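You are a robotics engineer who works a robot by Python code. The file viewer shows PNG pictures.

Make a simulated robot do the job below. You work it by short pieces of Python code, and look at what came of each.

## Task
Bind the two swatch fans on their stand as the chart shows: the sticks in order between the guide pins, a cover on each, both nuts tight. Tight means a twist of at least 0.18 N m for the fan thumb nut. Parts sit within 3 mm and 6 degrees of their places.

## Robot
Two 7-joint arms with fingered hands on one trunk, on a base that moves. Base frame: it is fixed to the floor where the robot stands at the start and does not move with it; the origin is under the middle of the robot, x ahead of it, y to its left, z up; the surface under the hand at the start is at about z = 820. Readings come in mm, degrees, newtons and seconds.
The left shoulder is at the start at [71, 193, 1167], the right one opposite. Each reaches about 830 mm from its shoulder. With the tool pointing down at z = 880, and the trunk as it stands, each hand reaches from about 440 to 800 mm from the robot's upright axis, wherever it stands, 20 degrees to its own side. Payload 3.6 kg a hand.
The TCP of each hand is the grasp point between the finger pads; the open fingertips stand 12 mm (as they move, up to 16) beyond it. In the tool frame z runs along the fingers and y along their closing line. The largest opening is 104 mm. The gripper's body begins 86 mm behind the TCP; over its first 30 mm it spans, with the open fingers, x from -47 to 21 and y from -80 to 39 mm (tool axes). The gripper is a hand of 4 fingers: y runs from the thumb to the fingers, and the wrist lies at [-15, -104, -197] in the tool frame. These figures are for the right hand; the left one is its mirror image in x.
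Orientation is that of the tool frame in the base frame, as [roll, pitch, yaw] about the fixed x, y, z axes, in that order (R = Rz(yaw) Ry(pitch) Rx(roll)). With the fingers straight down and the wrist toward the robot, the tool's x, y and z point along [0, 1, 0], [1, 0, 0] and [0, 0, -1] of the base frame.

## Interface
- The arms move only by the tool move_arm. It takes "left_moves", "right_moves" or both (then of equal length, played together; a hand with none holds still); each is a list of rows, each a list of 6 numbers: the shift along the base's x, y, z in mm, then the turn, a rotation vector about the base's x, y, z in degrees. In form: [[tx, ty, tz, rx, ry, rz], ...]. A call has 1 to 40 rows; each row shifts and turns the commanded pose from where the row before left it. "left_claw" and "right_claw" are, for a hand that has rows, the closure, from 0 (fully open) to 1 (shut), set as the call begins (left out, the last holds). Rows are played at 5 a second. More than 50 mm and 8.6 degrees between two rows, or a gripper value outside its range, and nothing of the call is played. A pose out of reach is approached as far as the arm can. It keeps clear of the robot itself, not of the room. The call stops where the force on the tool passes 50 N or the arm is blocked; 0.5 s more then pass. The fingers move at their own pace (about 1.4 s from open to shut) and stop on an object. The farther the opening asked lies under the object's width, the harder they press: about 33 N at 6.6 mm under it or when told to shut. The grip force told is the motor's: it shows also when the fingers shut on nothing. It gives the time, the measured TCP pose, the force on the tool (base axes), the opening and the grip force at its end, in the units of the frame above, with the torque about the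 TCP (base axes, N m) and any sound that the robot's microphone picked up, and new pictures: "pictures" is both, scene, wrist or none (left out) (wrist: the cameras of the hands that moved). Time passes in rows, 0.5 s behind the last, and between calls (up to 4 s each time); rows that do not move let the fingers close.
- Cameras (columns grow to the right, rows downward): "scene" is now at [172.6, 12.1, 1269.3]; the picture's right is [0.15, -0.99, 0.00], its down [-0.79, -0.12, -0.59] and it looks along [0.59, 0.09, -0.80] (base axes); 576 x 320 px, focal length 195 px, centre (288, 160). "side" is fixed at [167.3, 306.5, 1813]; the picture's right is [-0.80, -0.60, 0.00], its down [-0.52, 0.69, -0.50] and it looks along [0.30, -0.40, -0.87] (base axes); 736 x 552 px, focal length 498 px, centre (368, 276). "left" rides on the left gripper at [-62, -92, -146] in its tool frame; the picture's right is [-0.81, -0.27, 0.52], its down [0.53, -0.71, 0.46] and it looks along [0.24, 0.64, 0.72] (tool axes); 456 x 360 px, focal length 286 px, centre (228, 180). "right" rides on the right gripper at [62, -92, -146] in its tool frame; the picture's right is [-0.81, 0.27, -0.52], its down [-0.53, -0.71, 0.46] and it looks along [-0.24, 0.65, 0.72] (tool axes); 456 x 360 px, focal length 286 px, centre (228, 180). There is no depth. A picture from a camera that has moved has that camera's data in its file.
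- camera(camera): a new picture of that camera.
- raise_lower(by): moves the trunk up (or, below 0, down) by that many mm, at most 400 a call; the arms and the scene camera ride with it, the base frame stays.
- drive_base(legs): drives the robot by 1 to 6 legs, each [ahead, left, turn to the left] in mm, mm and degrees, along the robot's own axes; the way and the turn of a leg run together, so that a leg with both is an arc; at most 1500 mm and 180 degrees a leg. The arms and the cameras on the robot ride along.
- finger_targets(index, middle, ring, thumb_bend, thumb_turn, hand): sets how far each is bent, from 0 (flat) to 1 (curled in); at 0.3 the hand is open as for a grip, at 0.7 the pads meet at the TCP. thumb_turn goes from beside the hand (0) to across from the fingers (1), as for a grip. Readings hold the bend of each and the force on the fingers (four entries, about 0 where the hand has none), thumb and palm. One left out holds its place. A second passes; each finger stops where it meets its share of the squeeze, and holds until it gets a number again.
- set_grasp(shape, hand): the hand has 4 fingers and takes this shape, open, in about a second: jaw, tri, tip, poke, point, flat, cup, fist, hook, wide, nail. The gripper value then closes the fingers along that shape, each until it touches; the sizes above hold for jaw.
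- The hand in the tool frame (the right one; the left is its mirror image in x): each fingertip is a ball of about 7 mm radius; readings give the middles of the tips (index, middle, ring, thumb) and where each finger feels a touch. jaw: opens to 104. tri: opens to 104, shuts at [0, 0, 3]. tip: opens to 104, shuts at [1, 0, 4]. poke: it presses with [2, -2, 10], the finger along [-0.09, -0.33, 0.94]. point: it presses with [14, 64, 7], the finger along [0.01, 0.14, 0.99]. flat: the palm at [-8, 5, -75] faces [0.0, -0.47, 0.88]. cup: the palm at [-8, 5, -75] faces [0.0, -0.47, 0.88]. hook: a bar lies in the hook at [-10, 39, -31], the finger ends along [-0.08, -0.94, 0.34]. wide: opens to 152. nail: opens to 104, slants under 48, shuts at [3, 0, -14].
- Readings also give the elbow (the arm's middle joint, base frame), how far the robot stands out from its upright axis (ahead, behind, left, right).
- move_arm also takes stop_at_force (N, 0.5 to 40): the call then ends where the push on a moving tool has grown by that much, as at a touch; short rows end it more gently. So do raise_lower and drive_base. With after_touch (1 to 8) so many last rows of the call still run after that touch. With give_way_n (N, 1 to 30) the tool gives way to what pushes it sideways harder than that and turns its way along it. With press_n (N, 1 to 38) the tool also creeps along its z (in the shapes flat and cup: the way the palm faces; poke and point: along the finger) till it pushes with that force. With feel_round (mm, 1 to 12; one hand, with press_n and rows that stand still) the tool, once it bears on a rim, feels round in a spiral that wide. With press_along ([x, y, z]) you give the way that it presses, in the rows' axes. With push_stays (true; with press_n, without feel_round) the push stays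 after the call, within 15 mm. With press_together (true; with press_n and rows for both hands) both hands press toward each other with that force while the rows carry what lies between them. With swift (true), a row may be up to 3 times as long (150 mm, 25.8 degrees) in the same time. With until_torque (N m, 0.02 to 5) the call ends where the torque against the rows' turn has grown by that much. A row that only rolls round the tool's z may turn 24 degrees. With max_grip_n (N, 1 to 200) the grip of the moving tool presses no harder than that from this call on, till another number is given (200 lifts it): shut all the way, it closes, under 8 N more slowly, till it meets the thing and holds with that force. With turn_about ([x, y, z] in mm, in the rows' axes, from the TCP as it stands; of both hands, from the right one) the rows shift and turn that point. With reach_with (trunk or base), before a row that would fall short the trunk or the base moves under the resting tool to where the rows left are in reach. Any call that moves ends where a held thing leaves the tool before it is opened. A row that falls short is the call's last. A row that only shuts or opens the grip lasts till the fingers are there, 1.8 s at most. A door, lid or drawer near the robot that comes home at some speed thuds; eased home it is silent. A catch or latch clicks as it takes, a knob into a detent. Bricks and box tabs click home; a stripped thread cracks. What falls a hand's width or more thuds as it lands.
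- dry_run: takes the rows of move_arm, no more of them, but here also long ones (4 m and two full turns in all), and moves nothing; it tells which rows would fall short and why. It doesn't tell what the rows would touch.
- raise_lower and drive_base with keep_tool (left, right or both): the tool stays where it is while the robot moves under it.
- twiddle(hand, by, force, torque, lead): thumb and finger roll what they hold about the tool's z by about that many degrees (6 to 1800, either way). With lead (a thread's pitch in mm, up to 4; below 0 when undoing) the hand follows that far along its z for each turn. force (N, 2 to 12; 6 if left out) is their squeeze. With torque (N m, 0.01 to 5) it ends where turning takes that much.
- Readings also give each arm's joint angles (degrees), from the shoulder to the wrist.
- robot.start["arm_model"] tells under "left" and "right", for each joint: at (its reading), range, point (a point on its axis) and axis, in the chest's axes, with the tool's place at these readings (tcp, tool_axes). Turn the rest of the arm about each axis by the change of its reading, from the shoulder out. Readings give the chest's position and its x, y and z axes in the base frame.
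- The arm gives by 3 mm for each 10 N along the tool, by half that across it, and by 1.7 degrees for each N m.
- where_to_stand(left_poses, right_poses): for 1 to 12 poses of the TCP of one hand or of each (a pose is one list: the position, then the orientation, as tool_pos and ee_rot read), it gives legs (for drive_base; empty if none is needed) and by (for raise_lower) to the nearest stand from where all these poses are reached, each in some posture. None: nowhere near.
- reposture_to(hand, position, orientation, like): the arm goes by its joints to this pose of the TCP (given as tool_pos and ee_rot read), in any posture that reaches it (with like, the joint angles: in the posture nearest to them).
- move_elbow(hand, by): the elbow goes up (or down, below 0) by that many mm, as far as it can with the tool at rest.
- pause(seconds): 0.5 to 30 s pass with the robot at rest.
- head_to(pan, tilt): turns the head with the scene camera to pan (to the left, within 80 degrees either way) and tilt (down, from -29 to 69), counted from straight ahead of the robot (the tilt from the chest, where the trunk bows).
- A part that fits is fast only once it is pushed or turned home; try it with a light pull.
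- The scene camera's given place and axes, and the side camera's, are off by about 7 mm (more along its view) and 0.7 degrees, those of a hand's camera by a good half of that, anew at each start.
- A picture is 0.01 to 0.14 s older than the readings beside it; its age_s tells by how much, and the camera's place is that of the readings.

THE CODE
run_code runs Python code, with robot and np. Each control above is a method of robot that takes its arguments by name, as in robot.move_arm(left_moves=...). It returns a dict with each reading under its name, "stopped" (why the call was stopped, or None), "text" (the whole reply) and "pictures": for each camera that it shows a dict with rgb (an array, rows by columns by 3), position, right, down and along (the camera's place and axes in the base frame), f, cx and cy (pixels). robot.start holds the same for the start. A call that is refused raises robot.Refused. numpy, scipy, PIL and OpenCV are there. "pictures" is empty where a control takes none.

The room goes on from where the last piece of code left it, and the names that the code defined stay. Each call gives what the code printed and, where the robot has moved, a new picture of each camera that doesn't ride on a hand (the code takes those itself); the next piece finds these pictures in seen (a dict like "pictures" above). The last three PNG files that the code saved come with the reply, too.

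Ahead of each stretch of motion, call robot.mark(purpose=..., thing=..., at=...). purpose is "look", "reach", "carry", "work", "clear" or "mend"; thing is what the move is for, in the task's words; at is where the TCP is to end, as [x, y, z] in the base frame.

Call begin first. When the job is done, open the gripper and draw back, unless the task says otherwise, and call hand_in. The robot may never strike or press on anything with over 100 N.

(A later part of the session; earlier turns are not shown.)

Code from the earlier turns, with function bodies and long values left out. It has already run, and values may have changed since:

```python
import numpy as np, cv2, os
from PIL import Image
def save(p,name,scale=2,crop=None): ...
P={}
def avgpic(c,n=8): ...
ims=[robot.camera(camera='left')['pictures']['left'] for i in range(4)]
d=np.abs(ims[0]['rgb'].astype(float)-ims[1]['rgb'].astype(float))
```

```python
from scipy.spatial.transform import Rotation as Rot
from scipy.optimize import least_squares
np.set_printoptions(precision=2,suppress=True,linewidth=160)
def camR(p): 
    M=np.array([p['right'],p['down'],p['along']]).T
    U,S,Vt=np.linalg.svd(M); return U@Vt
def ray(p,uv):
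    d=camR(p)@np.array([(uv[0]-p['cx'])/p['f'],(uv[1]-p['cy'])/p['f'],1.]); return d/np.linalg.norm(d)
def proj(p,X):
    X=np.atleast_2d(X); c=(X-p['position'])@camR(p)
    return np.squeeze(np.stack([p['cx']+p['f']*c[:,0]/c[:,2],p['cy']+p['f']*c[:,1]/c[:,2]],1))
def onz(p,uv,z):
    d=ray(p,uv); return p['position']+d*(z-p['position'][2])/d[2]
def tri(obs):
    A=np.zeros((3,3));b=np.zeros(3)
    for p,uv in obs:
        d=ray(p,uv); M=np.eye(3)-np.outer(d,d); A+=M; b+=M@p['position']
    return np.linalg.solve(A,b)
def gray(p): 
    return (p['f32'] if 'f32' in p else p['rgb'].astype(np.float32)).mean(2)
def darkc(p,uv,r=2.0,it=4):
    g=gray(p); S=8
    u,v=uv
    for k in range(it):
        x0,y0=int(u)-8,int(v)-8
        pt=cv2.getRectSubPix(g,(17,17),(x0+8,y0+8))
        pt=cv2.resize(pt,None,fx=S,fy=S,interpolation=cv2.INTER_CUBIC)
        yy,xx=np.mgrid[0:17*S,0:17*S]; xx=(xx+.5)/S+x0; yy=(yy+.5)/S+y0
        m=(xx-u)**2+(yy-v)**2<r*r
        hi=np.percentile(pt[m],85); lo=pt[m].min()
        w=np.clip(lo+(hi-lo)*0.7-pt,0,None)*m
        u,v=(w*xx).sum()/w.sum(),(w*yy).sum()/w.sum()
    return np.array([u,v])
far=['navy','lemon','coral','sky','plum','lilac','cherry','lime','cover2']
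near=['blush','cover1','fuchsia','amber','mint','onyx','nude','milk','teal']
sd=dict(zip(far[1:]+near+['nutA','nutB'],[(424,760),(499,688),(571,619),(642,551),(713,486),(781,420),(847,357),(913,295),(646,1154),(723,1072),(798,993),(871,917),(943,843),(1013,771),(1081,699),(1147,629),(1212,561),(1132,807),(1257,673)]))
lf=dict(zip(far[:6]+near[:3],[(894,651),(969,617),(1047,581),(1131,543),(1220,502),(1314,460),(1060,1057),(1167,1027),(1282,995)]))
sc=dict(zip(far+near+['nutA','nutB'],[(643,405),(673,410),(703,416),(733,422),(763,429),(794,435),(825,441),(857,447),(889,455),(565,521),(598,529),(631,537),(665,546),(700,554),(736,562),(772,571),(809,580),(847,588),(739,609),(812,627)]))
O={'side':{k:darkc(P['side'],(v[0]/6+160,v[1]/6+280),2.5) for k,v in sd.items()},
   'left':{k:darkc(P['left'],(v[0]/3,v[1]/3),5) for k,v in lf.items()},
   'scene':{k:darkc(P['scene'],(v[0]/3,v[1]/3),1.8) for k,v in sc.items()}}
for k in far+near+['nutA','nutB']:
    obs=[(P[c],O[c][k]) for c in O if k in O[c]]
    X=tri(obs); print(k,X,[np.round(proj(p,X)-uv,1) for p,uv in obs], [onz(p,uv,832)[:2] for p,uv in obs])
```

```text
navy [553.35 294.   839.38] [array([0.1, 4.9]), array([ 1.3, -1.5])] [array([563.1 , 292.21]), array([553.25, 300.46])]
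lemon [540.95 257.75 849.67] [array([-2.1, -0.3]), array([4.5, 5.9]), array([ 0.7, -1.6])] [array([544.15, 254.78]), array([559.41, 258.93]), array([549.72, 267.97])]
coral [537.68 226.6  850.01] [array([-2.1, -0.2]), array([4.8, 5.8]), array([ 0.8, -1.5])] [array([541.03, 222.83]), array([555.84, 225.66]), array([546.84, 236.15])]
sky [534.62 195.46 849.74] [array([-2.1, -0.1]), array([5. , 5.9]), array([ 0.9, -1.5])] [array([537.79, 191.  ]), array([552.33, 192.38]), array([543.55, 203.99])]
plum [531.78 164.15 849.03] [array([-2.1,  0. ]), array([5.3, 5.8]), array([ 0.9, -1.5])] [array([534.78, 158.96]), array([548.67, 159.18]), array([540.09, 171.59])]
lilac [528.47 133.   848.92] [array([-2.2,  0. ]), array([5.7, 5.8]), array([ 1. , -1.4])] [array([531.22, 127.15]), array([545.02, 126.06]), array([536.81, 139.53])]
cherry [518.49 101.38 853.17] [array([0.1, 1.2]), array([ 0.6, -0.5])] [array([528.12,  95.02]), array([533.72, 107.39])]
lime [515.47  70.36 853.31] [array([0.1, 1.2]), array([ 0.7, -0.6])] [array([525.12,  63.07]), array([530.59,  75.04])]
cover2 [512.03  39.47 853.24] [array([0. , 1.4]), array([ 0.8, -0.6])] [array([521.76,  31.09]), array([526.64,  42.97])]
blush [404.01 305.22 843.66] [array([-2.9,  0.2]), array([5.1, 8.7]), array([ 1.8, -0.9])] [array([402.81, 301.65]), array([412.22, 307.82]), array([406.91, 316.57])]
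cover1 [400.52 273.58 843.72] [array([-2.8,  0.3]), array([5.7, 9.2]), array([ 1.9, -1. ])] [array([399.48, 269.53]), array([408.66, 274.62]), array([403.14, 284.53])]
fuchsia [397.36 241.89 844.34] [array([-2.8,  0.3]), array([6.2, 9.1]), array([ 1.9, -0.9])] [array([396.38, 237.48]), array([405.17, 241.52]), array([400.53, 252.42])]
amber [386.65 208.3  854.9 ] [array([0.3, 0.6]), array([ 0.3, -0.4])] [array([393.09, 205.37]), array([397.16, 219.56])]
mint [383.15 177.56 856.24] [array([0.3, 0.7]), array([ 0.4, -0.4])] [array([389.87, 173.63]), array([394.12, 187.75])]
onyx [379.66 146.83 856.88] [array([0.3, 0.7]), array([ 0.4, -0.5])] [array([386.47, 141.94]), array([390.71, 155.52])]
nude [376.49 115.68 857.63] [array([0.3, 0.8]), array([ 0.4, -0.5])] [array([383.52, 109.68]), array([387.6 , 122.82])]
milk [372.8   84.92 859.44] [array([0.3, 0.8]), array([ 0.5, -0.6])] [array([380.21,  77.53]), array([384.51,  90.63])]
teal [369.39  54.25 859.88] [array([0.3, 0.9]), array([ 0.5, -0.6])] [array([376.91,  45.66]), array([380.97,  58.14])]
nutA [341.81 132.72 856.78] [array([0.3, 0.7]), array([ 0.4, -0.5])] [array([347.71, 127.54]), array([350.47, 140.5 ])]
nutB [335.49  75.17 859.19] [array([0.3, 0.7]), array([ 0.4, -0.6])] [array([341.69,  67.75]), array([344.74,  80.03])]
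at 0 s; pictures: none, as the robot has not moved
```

```python
def adj(p,d):
    q=dict(p); R=Rot.from_rotvec(np.radians(d[3:6])).as_matrix()@camR(p)
    q['position']=p['position']+d[:3]; q['right'],q['down'],q['along']=R.T; return q
names=far+near
# extra points: stand corners & posts
ex={'st_nl':{'side':(722/12+250,1018/12+155),'scene':(152/14+345,600/14+80),'right':(557/3,618/3)},
    'st_nr':{'side':(1235/12+250,585/12+155),'scene':(838/14+345,708/14+80)},
    'st_fl':{'side':(155/12+250,570/12+155),'scene':(182/14+345,185/14+80),'right':(675/3,432/3)},
    'wpost_b':{'side':(386/12+250,560/12+155),'scene':(320/14+345,272/14+80),'right':(702/3,492/3)},
    'wpost_t':{'side':(353/12+250,436/12+155),'scene':(360/14+345,160/14+80)},
    'wg1_b':{'side':(606/12+250,785/12+155),'scene':(276/14+345,457/14+80),'right':(645/3,566/3)},
    'wg2_b':{'side':(673/12+250,735/12+155),'scene':(357/14+345,467/14+80),'right':(670/3,587/3)},
    'wg1_t':{'side':(585/12+250,688/12+155),'scene':(313/14+345,357/14+80),'right':(666/3,545/3)},
    'mat_fr':{'side':(727/6+160,68/6+280),'scene':(935/3,380/3),'right':(262/3,519/3)},
    'mat_fl':{'side':(78/6+160,637/6+280),'left':(784/3,471/3)},
    'nutA':{c:O[c]['nutA'] for c in ['side','scene']},'nutB':{c:O[c]['nutB'] for c in ['side','scene']}}
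cams=['side','scene','left','right']
sig={'side':(5,.5),'scene':(5,.5),'left':(3,.3),'right':(3,.3)}
def unpack(x):
    C={c:adj(P[c],x[6*i:6*i+6]) for i,c in enumerate(cams)}
    z=x[24]; H={k:np.array([x[25+2*i],x[26+2*i],z]) for i,k in enumerate(names)}
    o=25+2*len(names); E={k:x[o+3*i:o+3*i+3] for i,k in enumerate(ex)}
    return C,H,E
def res(x):
    C,H,E=unpack(x); r=[]
    for i,c in enumerate(cams): r+=list(x[6*i:6*i+3]/sig[c][0])+list(x[6*i+3:6*i+6]/sig[c][1])
    for c in O:
        for k in names:
            if k in O[c]: r+=list((proj(C[c],H[k])-O[c][k])/0.2)
    for k in ex:
        for c in ex[k]: r+=list((proj(C[c],E[k])-ex[k][c])/0.7)
    r.append((E['mat_fr'][2]-823)/3);r.append((E['mat_fl'][2]-E['mat_fr'][2])/1)
    for a in ['st_nr','st_fl','wpost_b','wg1_b','wg2_b']: r.append((E[a][2]-E['st_nl'][2])/1)
    return np.array(r)
x0=np.concatenate([np.zeros(24),[835],np.concatenate([onz(P['scene'],O['scene'][k],835)[:2] for k in names]),np.concatenate([tri([(P[c],ex[k][c]) for c in ex[k]]) for k in ex])])
s=least_squares(res,x0); C0,H0,E0=unpack(s.x); print(s.cost); print(s.x[:24].reshape(4,6))
for k in H0: print(k,H0[k])
for k in E0: print(k,E0[k])
print('cool post b',onz(C0['side'],(661/12+250,335/12+155),E0['st_nl'][2]))
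for uv in [(623,510),(707,521)]: print('cool guide',onz(C0['scene'],(uv[0]/14+345,uv[1]/14+80),E0['st_nl'][2]))
for uv in [(1379,449),(1467,629)]: print('chart',onz(C0['scene'],(uv[0]/3,uv[1]/3),820))
for uv in [(180,521),(1728,930),(556,187),(1620,335)]: print('table',onz(C0['scene'],(uv[0]/3,uv[1]/3),820))
print(np.round(res(s.x)[24:],1))
```

```text
13.282992881465415
[[-0.7   1.72  4.06  0.22 -0.51 -0.22]
 [ 1.67 -6.34  0.2   0.18 -0.52 -0.16]
 [-0.55  0.61 -2.56 -0.01  0.18 -0.01]
 [ 0.2   1.06 -2.16  0.16  0.11  0.04]]
navy [554.48 290.98 842.32]
lemon [550.89 259.   842.32]
coral [547.51 227.13 842.32]
sky [544.12 195.26 842.32]
plum [540.67 163.37 842.32]
lilac [537.12 131.62 842.32]
cherry [533.93  99.9  842.32]
lime [530.74  68.09 842.32]
cover2 [527.06  36.4  842.32]
blush [409.71 306.13 842.32]
cover1 [406.24 274.25 842.32]
fuchsia [402.93 242.42 842.32]
amber [399.55 210.4  842.32]
mint [396.25 178.91 842.32]
onyx [392.74 147.34 842.32]
nude [389.61 115.26 842.32]
milk [386.25  83.44 842.32]
teal [382.76  51.69 842.32]
st_nl [ 681.   -140.14  834.99]
st_nr [ 666.32 -287.92  835.06]
st_fl [ 848.45 -157.08  834.88]
wpost_b [ 814.19 -188.62  835.11]
wpost_t [ 818.63 -191.34  866.03]
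wg1_b [ 739.47 -172.34  834.93]
wg2_b [ 736.63 -190.75  834.96]
wg1_t [ 739.49 -171.93  862.7 ]
mat_fr [649.7    2.27 826.18]
mat_fl [682.71 298.58 826.34]
nutA [354.13 133.01 840.56]
nutB [348.    73.47 840.55]
cool post b [ 805.57 -268.46  834.99]
cool guide [ 729.9  -251.98  834.99]
cool guide [ 728.81 -271.12  834.99]
chart [ 625.14 -444.92  820.  ]
chart [ 433.89 -444.72  820.  ]
table [368.83 669.53 820.  ]
table [ 249.92 -512.73  820.  ]
table [998.78 614.8  820.  ]
table [ 854.82 -790.02  820.  ]
[-0.4 -0.1 -0.2 -0.   0.1 -0.4  0.6  0.   0.4 -0.4 -0.1 -0.1 -0.  -0.1  0.1  0.3  0.2 -0.1  0.   0.1  0.   0.4  0.1  0.1 -0.1  0.1 -0.1 -0.   0.  -0.  -0.3
  0.1 -0.  -0.   0.2 -0.2  0.5 -0.1  0.1 -0.2 -0.1  0.1 -0.2 -0.2 -0.2  0.1 -0.   0.  -0.   0.3 -0.1 -0.  -0.7 -0.  -0.9 -0.1 -0.4  0.3 -0.2  0.3 -0.2  0.1
 -0.1  0.3  0.   0.2 -0.1  0.1  0.2 -0.4 -0.1 -0.4  0.7 -0.9  0.6  0.1  0.  -0.2  0.3  0.1  0.   0.1 -0.1 -0.   0.2  0.3 -0.   0.1  0.2  0.8  0.5  0.   0.2
 -0.4  0.  -0.4 -0.4  0.4  0.3  0.7  0.4 -0.   0.3 -0.6 -0.5 -0.6 -0.1  0.  -0.4  0.6 -0.3  0.6  0.8 -0.2 -0.2 -0.8  0.2 -0.5 -0.7  0.4  0.1 -1.1 -0.  -0.
 -0.8  0.2  0.1  0.9  0.   0.1  0.6 -0.3 -0.2  0.3 -0.4  0.4  0.3  0.1 -0.6 -0.2  0.5  0.3  0.1  0.2  0.1 -0.2  0.   0.1  0.  -0.1  1.1  0.2  0.1 -0.1  0.1
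 -0.1 -0. ]
at 0 s; pictures: none, as the robot has not moved
```

```python
AM=robot.start['arm_model']
def Ryaw(yaw,roll=-180,pitch=0): return Rot.from_euler('xyz',[roll,pitch,yaw],degrees=True).as_matrix()
def rodr(a,t):
    K=np.array([[0,-a[2],a[1]],[a[2],0,-a[0]],[-a[1],a[0],0]]); return np.eye(3)+np.sin(t)*K+(1-np.cos(t))*K@K
class Arm:
    def __init__(s,h):
        m=AM[h]; s.q0=np.array(m['at']); s.lim=np.array(m['range']); s.pt=np.array(m['point']); s.ax=np.array(m['axis']); s.ax/=np.linalg.norm(s.ax,axis=1)[:,None]
        s.tcp=np.array(m['tcp']); s.R=np.array(m['tool_axes']).T
    def fk(s,q,full=False):
        R=np.eye(3);t=np.zeros(3);pts=[];axs=[]
        for i in range(7):
            pts.append(R@s.pt[i]+t);axs.append(R@s.ax[i])
            Ri=rodr(s.ax[i],np.radians(q[i]-s.q0[i])); ti=s.pt[i]-Ri@s.pt[i]
            t=R@ti+t; R=R@Ri
        p=R@s.tcp+t; Rt=R@s.R
        return (p,Rt,np.array(pts),np.array(axs)) if full else (p,Rt)
    def ik(s,p,R,q,it=60,marg=3):
        q=np.array(q,float)
        for k in range(it):
            pp,RR,pts,axs=s.fk(q,True)
            e=np.r_[(p-pp)/300,Rot.from_matrix(R@RR.T).as_rotvec()]
            if np.abs(e).max()<1e-3: return q,True
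            J=np.vstack([np.cross(axs,pp-pts).T/300,axs.T])
            for rep in range(2):
                dq=np.degrees(J.T@np.linalg.solve(J@J.T+1e-3*np.eye(6),e))
                bl=((q<=s.lim[:,0]+marg+1e-6)&(dq<0))|((q>=s.lim[:,1]-marg-1e-6)&(dq>0))
                if not bl.any(): break
                J[:,bl]=0
            m=np.abs(dq).max()
            if m>20: dq*=20/m
            q=np.clip(q+dq,s.lim[:,0]+marg,s.lim[:,1]-marg)
        return q,False
ARM={h:Arm(h) for h in ['left','right']}
Cp=np.array(robot.start['chest position']); CR=np.array(robot.start['chest axes']).T
for h in ARM:
    p,R,pts,axs=ARM[h].fk(ARM[h].q0,True); print(h,CR@p+Cp,Rot.from_matrix(CR@R).as_euler('xyz',degrees=True)); print((pts@CR.T+Cp)); print('in tool',(pts-p)@R, axs[-1]@R)
zs=845
for nm,h,y1,y2 in [('A','right',174,-6),('B','left',174,-6),('C','left',-6,174),('D','right',-6,174)]:
    poses=[[592,287,zs,-180,0,y1],[565,32,zs,-180,0,y1],[448,302,zs,-180,0,y1],[421,48,zs,-180,0,y1],[776,-185,zs,-180,0,y2],[768,-264,zs,-180,0,y2],[768,-264,zs+45,-180,0,y2]]
    try:
        r=robot.where_to_stand(**{h+'_poses':poses}); print(nm,r if r is None else r.get('text'))
    except Exception as e: print(nm,e)
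```

```text
left [ 478.76  313.2  1017.97] [-180.      0.01   90.01]
[[  70.32  124.4  1167.33]
 [  70.32  192.4  1167.33]
 [  92.79  276.6  1133.11]
 [ 172.02  470.5  1064.87]
 [ 250.75  438.9  1111.23]
 [ 374.3   328.2  1215.22]
 [ 407.36  328.2  1171.34]]
in tool [[-188.74 -408.46 -149.33]
 [-120.74 -408.45 -149.34]
 [ -36.54 -385.97 -115.14]
 [ 157.35 -306.72  -46.94]
 [ 125.73 -228.    -93.28]
 [  14.99 -104.46 -197.25]
 [  14.99  -71.39 -153.37]] [ 0.  -0.6 -0.8]
right [ 534.86 -127.6  1066.6 ] [179.96   0.01  90.01]
[[  70.32 -124.8  1167.33]
 [  70.32 -192.8  1167.33]
 [ 140.72 -252.   1150.04]
 [ 323.66 -371.9  1122.9 ]
 [ 376.54 -304.9  1168.27]
 [ 430.27 -142.6  1263.81]
 [ 463.42 -142.6  1219.88]]
in tool [[   2.87 -464.49 -101.05]
 [ -65.13 -464.5  -101.04]
 [-124.34 -394.12  -83.7 ]
 [-244.27 -211.22  -56.42]
 [-177.28 -158.3  -101.76]
 [ -15.01 -104.46 -197.28]
 [ -15.01  -71.34 -153.33]] [-0.   0.6  0.8]
A legs: [[0.0, -150.0, 0.0], [0.0, 0.0, 60.0]]
by: -100.0
B legs: None
by: None
C legs: None
by: None
D legs: None
by: None
at 0 s; pictures: scene, side
```

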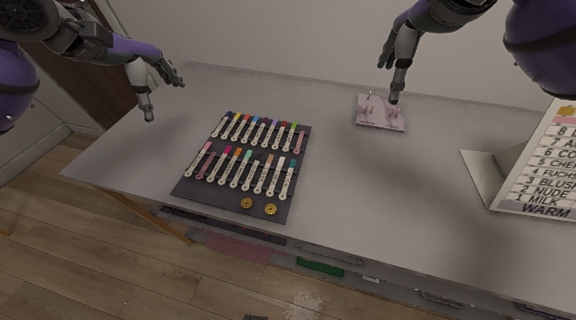

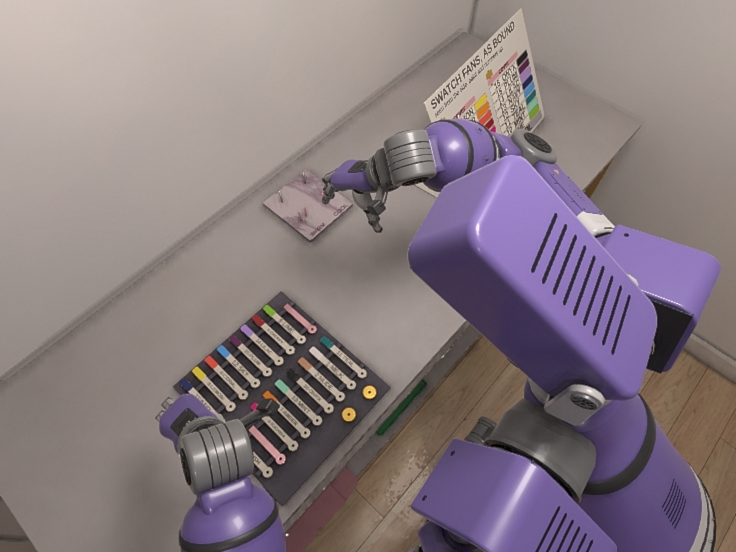

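```python
def draw(p,polys,scale=2,crop=None,name='ov.png'):
    im=p['rgb']; x0=y0=0
    if crop is not None: x0,y0,x1,y1=crop; im=im[y0:y1,x0:x1]
    im=cv2.resize(im,None,fx=scale,fy=scale,interpolation=cv2.INTER_CUBIC).copy()
    for X,col in polys:
        uv=np.atleast_2d(proj(p,np.array(X,float))); uv=((uv-[x0,y0])*scale-.5)
        if len(uv)==1: cv2.drawMarker(im,tuple(np.round(uv[0]).astype(int)),col,cv2.MARKER_CROSS,9,1)
        else: cv2.polylines(im,[np.round(uv*16).astype(np.int32)],False,col,1,cv2.LINE_AA,4)
    if name: Image.fromarray(im).save(name)
    return im
def circ(c,r,n=48):
    t=np.linspace(0,2*np.pi,n); return np.stack([c[0]+r*np.cos(t),c[1]+r*np.sin(t),c[2]+0*t],1)
draw(C0['side'],[(circ((0,0,0),260),(255,0,0)),(circ((0,0,250),260),(255,255,0)),(circ((0,0,820),150),(0,255,0)),([[0,0,0],[0,0,1400]],(0,255,255)),([Cp],(255,255,255)),([[368.8,669.5,820],[249.9,-512.7,820]],(0,0,255))],3,(380,130,736,552),'body.png')
def wts(h,poses):
    r=robot.where_to_stand(**{h+'_poses':poses}); return r['legs'],r['by']
pk=lambda y:[[592,287,zs,-180,0,y],[565,32,zs,-180,0,y],[448,302,zs,-180,0,y],[421,48,zs,-180,0,y]]
pl=lambda y:[[776,-185,zs,-180,0,y],[768,-264,zs,-180,0,y],[768,-264,zs+45,-180,0,y]]
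for h in ['left','right']:
    for y in [174,-6,84]:
        print(h,y,'pick',wts(h,pk(y)),'place',wts(h,pl(y)))
r=robot.dry_run(right_moves=[[240,-58,-200,0,0,0]]); print(r['text'])
r=robot.dry_run(right_moves=[[240,-58,-200,0,0,-96]]); print(r['text'])
r=robot.dry_run(left_moves=[[297,-498,-150,0,0,-96]]); print(r['text'])
```

```text
left 174 pick ([[0.0, 0.0, -15.0]], -100.0) place ([[0.0, -300.0, 0.0], [0.0, 0.0, -60.0]], -200.0)
left -6 pick ([[0.0, 75.0, 0.0], [0.0, 0.0, -15.0]], -200.0) place (None, None)
left 84 pick ([], 0.0) place ([[0.0, -150.0, 0.0], [0.0, 0.0, -60.0]], -100.0)
right 174 pick ([[0.0, 75.0, 0.0], [0.0, 0.0, 30.0]], -100.0) place (None, None)
right -6 pick ([[75.0, 450.0, 0.0]], 0.0) place (None, None)
right 84 pick ([[0.0, 300.0, 0.0]], 0.0) place ([[0.0, -75.0, 0.0], [0.0, 0.0, 30.0]], -200.0)
right hand would fall short: row 1 (row 1: joint 7 at its end (1 is at the shoulder); short by 7.0 mm and 0.0 degrees; the last pose is in reach with the trunk moved by -50.0 mm; with reach_with the robot looks for a place from which the rows are in reach)
right fingertips at the last pose, as now bent (base frame): [[833.0, -179.0, 863.0], [834.0, -196.0, 862.0], [834.0, -213.0, 866.0], [716.0, -185.0, 864.0]]
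right hand would fall short: row 1 (row 1: the arm is stretched; short by 86.0 mm and 26.0 degrees; no clear posture reaches the last pose from here; it does with the base 200.0 mm ahead and 0.0 to the left; with reach_with the robot looks for a place from which the rows are in reach)
right fingertips at the last pose, as now bent (base frame): [[775.0, -244.0, 863.0], [758.0, -243.0, 862.0], [741.0, -241.0, 866.0], [781.0, -127.0, 864.0]]
left hand would fall short: row 1 (row 1: the arm is stretched; short by 182.0 mm and 29.0 degrees; no clear posture reaches the last pose from here; it does with the base 212.0 mm ahead and -212.0 to the left; with reach_with the robot looks for a place from which the rows are in reach)
left fingertips at the last pose, as now bent (base frame): [[764.0, -242.0, 864.0], [781.0, -244.0, 863.0], [798.0, -247.0, 867.0], [782.0, -126.0, 865.0]]
at 0 s; pictures: scene, side, body.png
```

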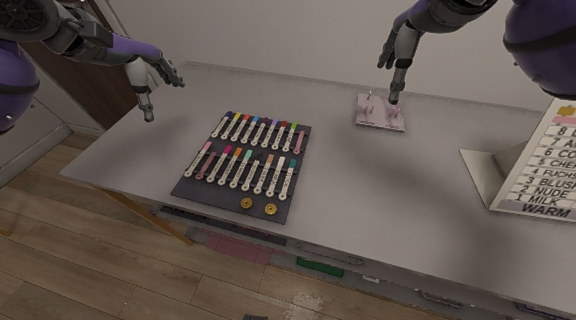

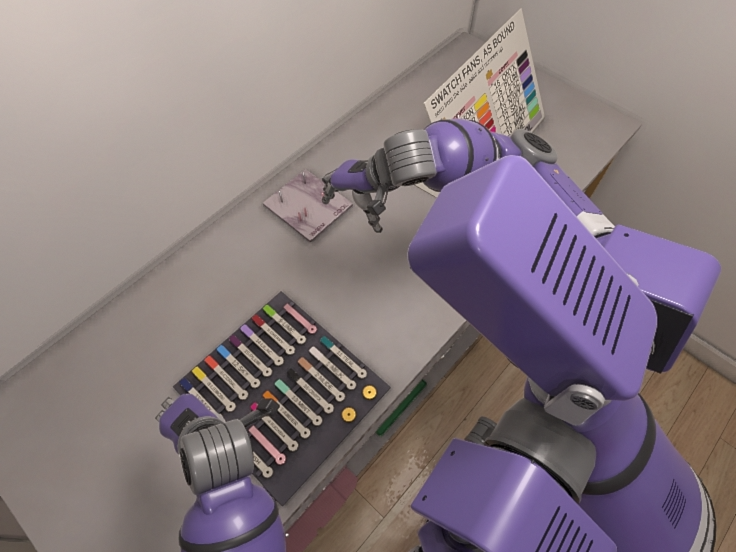

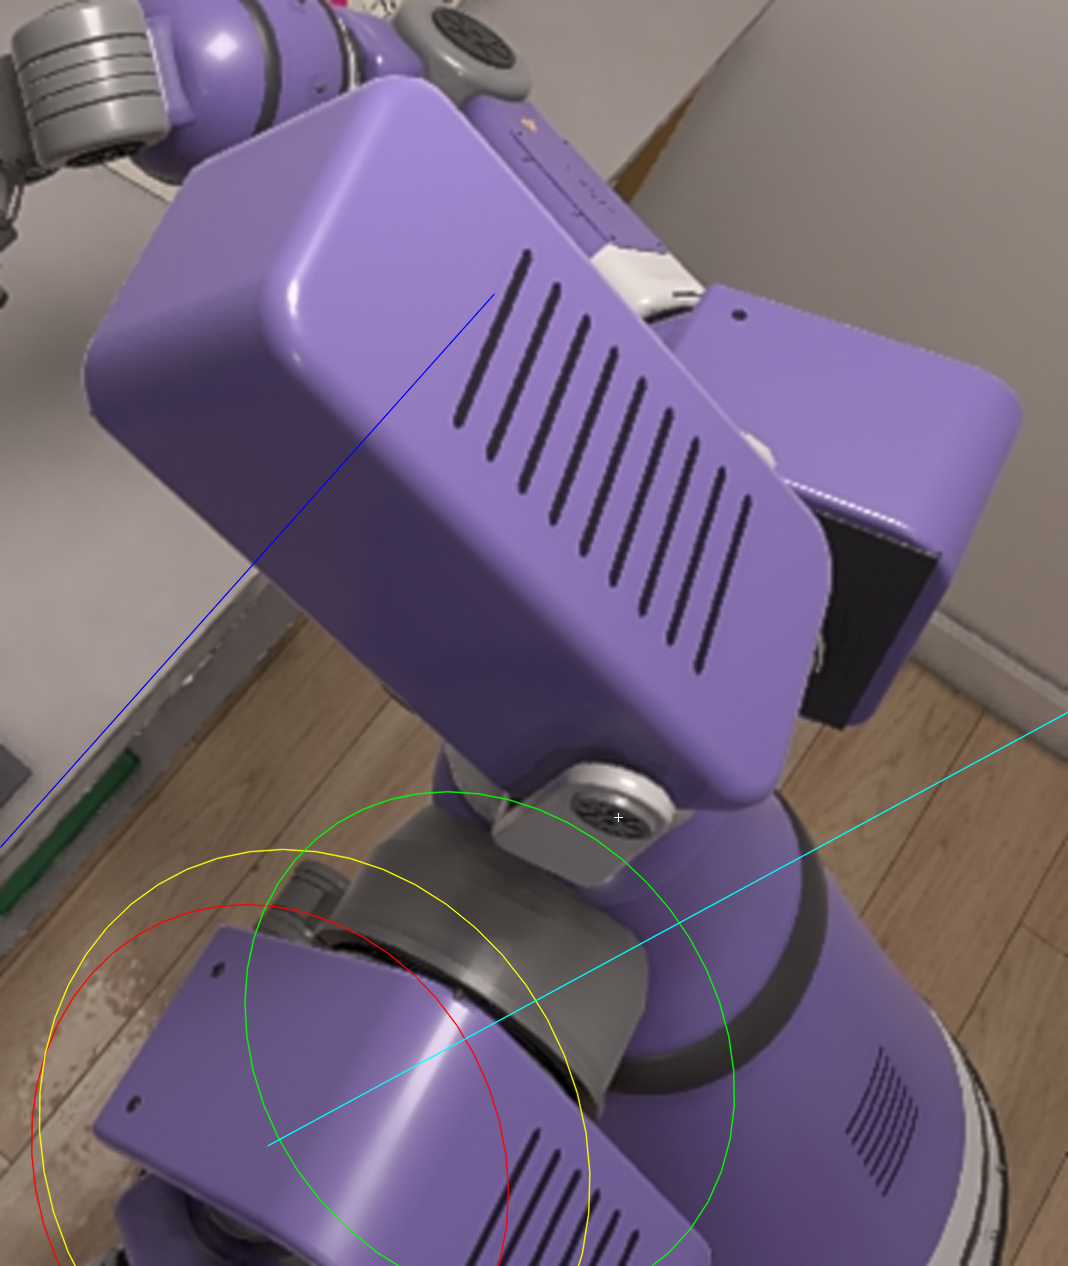

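```python
import re,time
p0=np.array(robot.start['right_tool_pos']); R0=Ryaw(90)
def dry_to(p,R):
    rv=np.degrees(Rot.from_matrix(R@R0.T).as_rotvec())
    return robot.dry_run(right_moves=[list(map(float,np.r_[p-p0,rv]))])['text'].split('\n')[0]
Rf=Rot.from_rotvec([0,-np.radians(45),0]).as_matrix()@R0
wt=np.array([-15,-104.46,-197.28])
t0=time.time()
for z in [1050]:
    for x in range(640,940,15):
        W=np.array([x,-193,z]); t=dry_to(W-Rf@wt,Rf); m=re.search(r'short by ([\d.]+) mm.*?; (.*?)(; with reach_with|$)',t)
        print(z,x,m.groups()[:2] if m else t)
print(time.time()-t0)
a=ARM['right']; q=a.q0.copy(); q[3]=2; _,_,pts,_=a.fk(q,True); print(np.linalg.norm(pts[5]-pts[1]))
for e in [2,10,20,30,45,60]:
    q[3]=e; _,_,pts,_=a.fk(q,True); print(e,np.linalg.norm(pts[5]-pts[1]))
```

```text
1050 640 ('59.0', 'another posture of the arm reaches the last pose')
1050 655 ('62.0', 'another posture of the arm reaches the last pose')
1050 670 ('63.0', 'the last pose is in reach with the trunk moved by -50.0 mm')
1050 685 ('47.0', 'the last pose is in reach with the trunk moved by -100.0 mm')
1050 700 ('42.0', 'the last pose is in reach with the trunk moved by -200.0 mm')
1050 715 ('58.0', 'no clear posture reaches the last pose from here; it does with the base 100.0 mm ahead and 0.0 to the left')
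1050 730 ('75.0', 'no clear posture reaches the last pose from here; it does with the base 100.0 mm ahead and 0.0 to the left and the trunk moved by -150.0')
1050 745 ('92.0', 'no clear posture reaches the last pose from here; it does with the base 100.0 mm ahead and 0.0 to the left and the trunk moved by -150.0')
1050 760 ('108.0', 'no clear posture reaches the last pose from here; it does with the base 100.0 mm ahead and 0.0 to the left and the trunk moved by -300.0')
1050 775 ('126.0', 'no clear posture reaches the last pose from here; it does with the base 200.0 mm ahead and 0.0 to the left')
1050 790 ('143.0', 'no clear posture reaches the last pose from here; it does with the base 200.0 mm ahead and 0.0 to the left')
1050 805 ('160.0', 'no clear posture reaches the last pose from here; it does with the base 200.0 mm ahead and 0.0 to the left')
1050 820 ('178.0', 'no clear posture reaches the last pose from here; it does with the base 200.0 mm ahead and 0.0 to the left and the trunk moved by -150.0')
1050 835 ('194.0', 'no clear posture reaches the last pose from here; it does with the base 200.0 mm ahead and 0.0 to the left and the trunk moved by -150.0')
1050 850 ('211.0', 'no clear posture reaches the last pose from here; it does with the base 200.0 mm ahead and 0.0 to the left and the trunk moved by -150.0')
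1050 865 ('229.0', 'no clear posture reaches the last pose from here; it does with the base 200.0 mm ahead and 0.0 to the left and the trunk moved by -300.0')
1050 880 ('245.0', 'no clear posture reaches the last pose from here; it does with the base 300.0 mm ahead and 0.0 to the left')
1050 895 ('262.0', 'no clear posture reaches the last pose from here; it does with the base 300.0 mm ahead and 0.0 to the left')
1050 910 ('279.0', 'no clear posture reaches the last pose from here; it does with the base 300.0 mm ahead and 0.0 to the left')
1050 925 ('296.0', 'no clear posture reaches the last pose from here; it does with the base 300.0 mm ahead and 0.0 to the left and the trunk moved by -150.0')
4.642056465148926
601.0180535371561
2 601.0180535371561
10 602.8912217944699
20 601.1090241604564
30 594.7593399401648
45 576.7864794628858
60 548.9633339276141
at 0 s; pictures: scene, side
```

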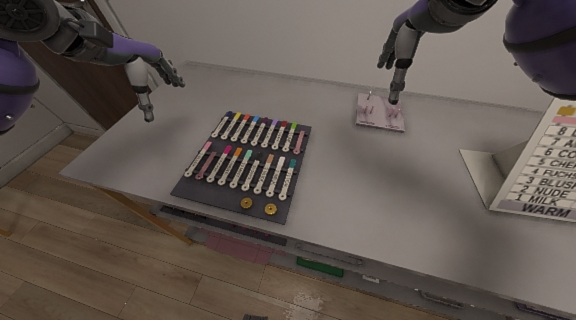

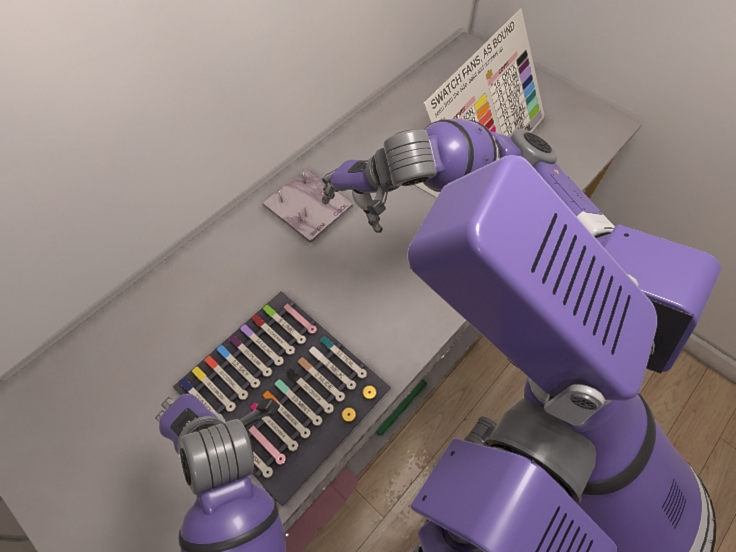

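```python
g=lambda p,gm:dict(p,rgb=(255*(p['rgb']/255.)**gm).astype(np.uint8))
save(g(P['scene'],.6),'a.png',5,(100,180,480,320))
save(g(P['side'],.7),'b.png',5,(270,330,560,552))
print('wheel',tri([(C0['side'],(483,424)),(C0['scene'],(255,317))]))
print('green',tri([(C0['side'],(379,433)),(C0['scene'],(297,262))]),tri([(C0['side'],(424,382)),(C0['scene'],(343,275))]))
for uv in [(190,238),(290,275),(420,319)]: print(onz(C0['scene'],uv,0))
for x in [850,900,950,1000,1050]:
    print(x,wts('right',[[x,-190,900,-180,0,90]]))
```

```text
wheel [149.75  41.42 986.49]
green [375.91 -11.11  97.01] [ 358.22 -266.61   44.46]
[423.64 667.03  -0.  ]
[319.63  18.77   0.  ]
[ 228.55 -656.85    0.  ]
850 ([[0.0, -150.0, 0.0], [0.0, 0.0, 60.0]], -100.0)
900 (None, None)
950 (None, None)
1000 (None, None)
1050 (None, None)
at 0 s; pictures: scene, side, a.png, b.png
```

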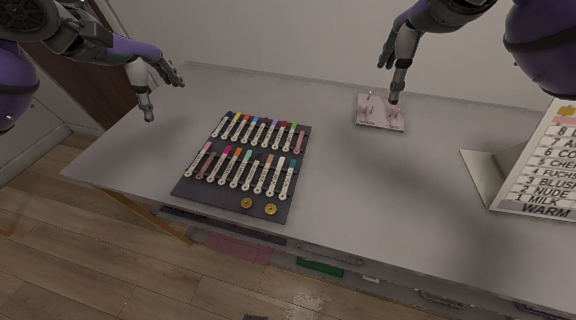

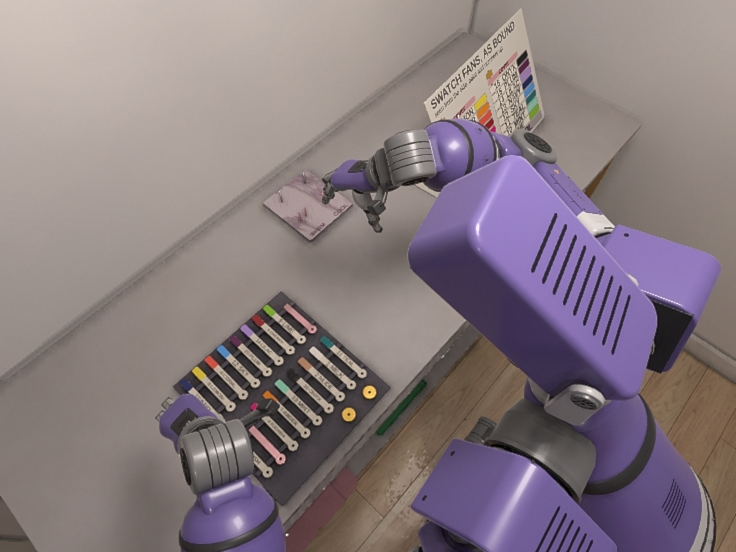

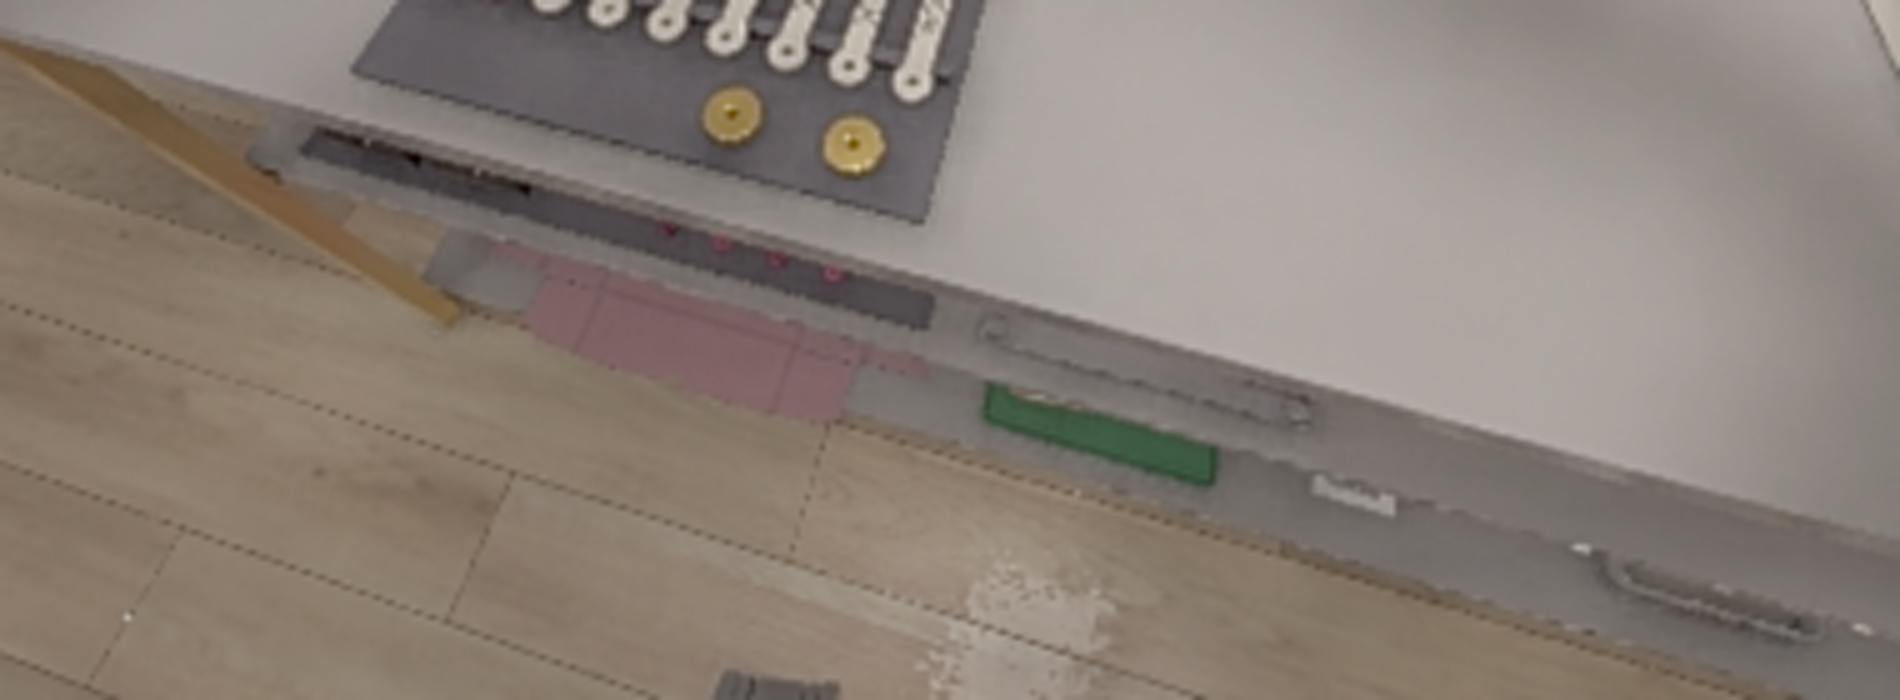

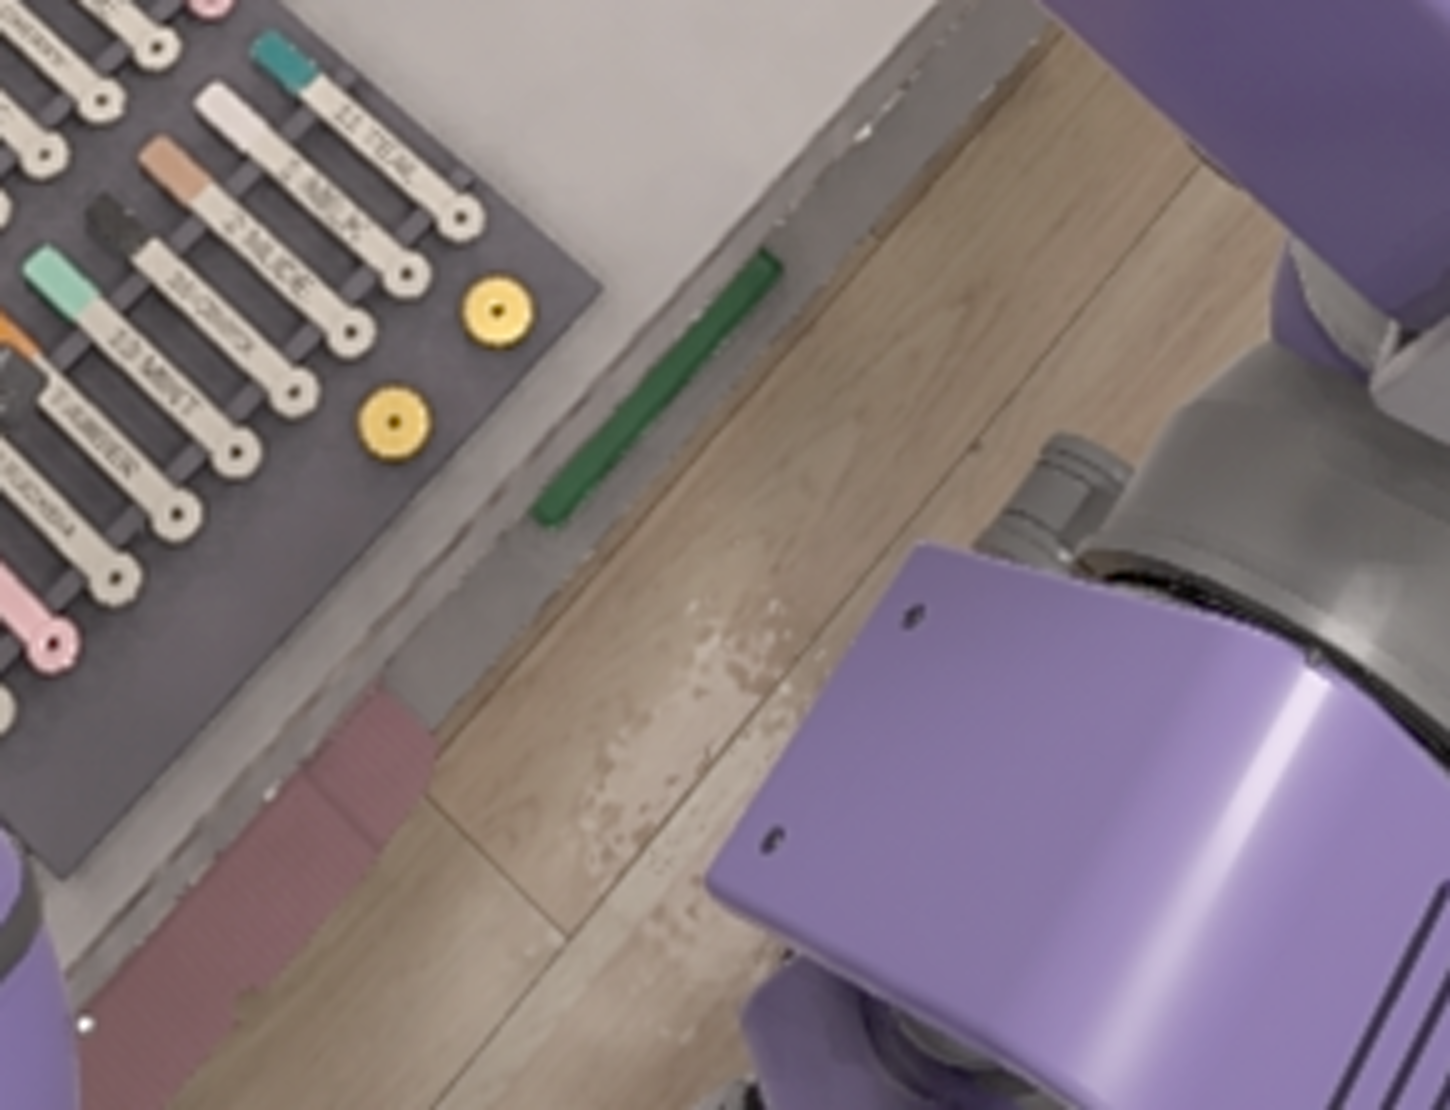

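```python
e=list(map(float,Rot.from_matrix(Rf).as_euler('xyz',degrees=True)))
for y in [-190,100,400]:
  for x in range(680,900,30):
    W=np.array([x,y,1120]); pp=list(map(float,W-Rf@wt))
    print(y,x,wts('right',[pp+e]))
for x in range(680,860,30):
    W=np.array([x,-193,1120]); pp=W-Rf@wt; pl_=pp*[1,-1,1]
    r=robot.where_to_stand(right_poses=[list(map(float,pp))+e],left_poses=[list(map(float,pl_))+e]); print('both',x,r['legs'],r['by'])
```

```text
-190 680 ([[0.0, -75.0, 0.0], [0.0, 0.0, 60.0]], 0.0)
-190 710 ([[0.0, -150.0, 0.0], [0.0, 0.0, 60.0]], -100.0)
-190 740 ([[0.0, -150.0, 0.0], [0.0, 0.0, 60.0]], -100.0)
-190 770 ([[0.0, -75.0, 0.0], [0.0, 0.0, 60.0]], -100.0)
-190 800 (None, None)
-190 830 (None, None)
-190 860 (None, None)
-190 890 (None, None)
100 680 ([[0.0, 75.0, 0.0], [0.0, 0.0, 60.0]], 0.0)
100 710 ([[0.0, 75.0, 0.0], [0.0, 0.0, 60.0]], -100.0)
100 740 ([[0.0, 75.0, 0.0], [0.0, 0.0, 60.0]], -100.0)
100 770 ([[0.0, 75.0, 0.0], [0.0, 0.0, 60.0]], -100.0)
100 800 (None, None)
100 830 (None, None)
100 860 (None, None)
100 890 (None, None)
400 680 ([[75.0, 450.0, 0.0], [0.0, 0.0, 15.0]], -100.0)
400 710 ([[75.0, 450.0, 0.0], [0.0, 0.0, 30.0]], 0.0)
400 740 ([[75.0, 450.0, 0.0], [0.0, 0.0, 60.0]], 0.0)
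400 770 ([[75.0, 450.0, 0.0], [0.0, 0.0, 60.0]], -100.0)
400 800 ([[450.0, 975.0, 0.0]], 0.0)
400 830 ([[525.0, 975.0, 0.0]], 0.0)
400 860 ([[525.0, 975.0, 0.0]], 0.0)
400 890 ([[525.0, 975.0, 0.0]], 0.0)
both 680 None None
both 710 None None
both 740 None None
both 770 None None
both 800 None None
both 830 None None
at 0 s; pictures: scene, side
```

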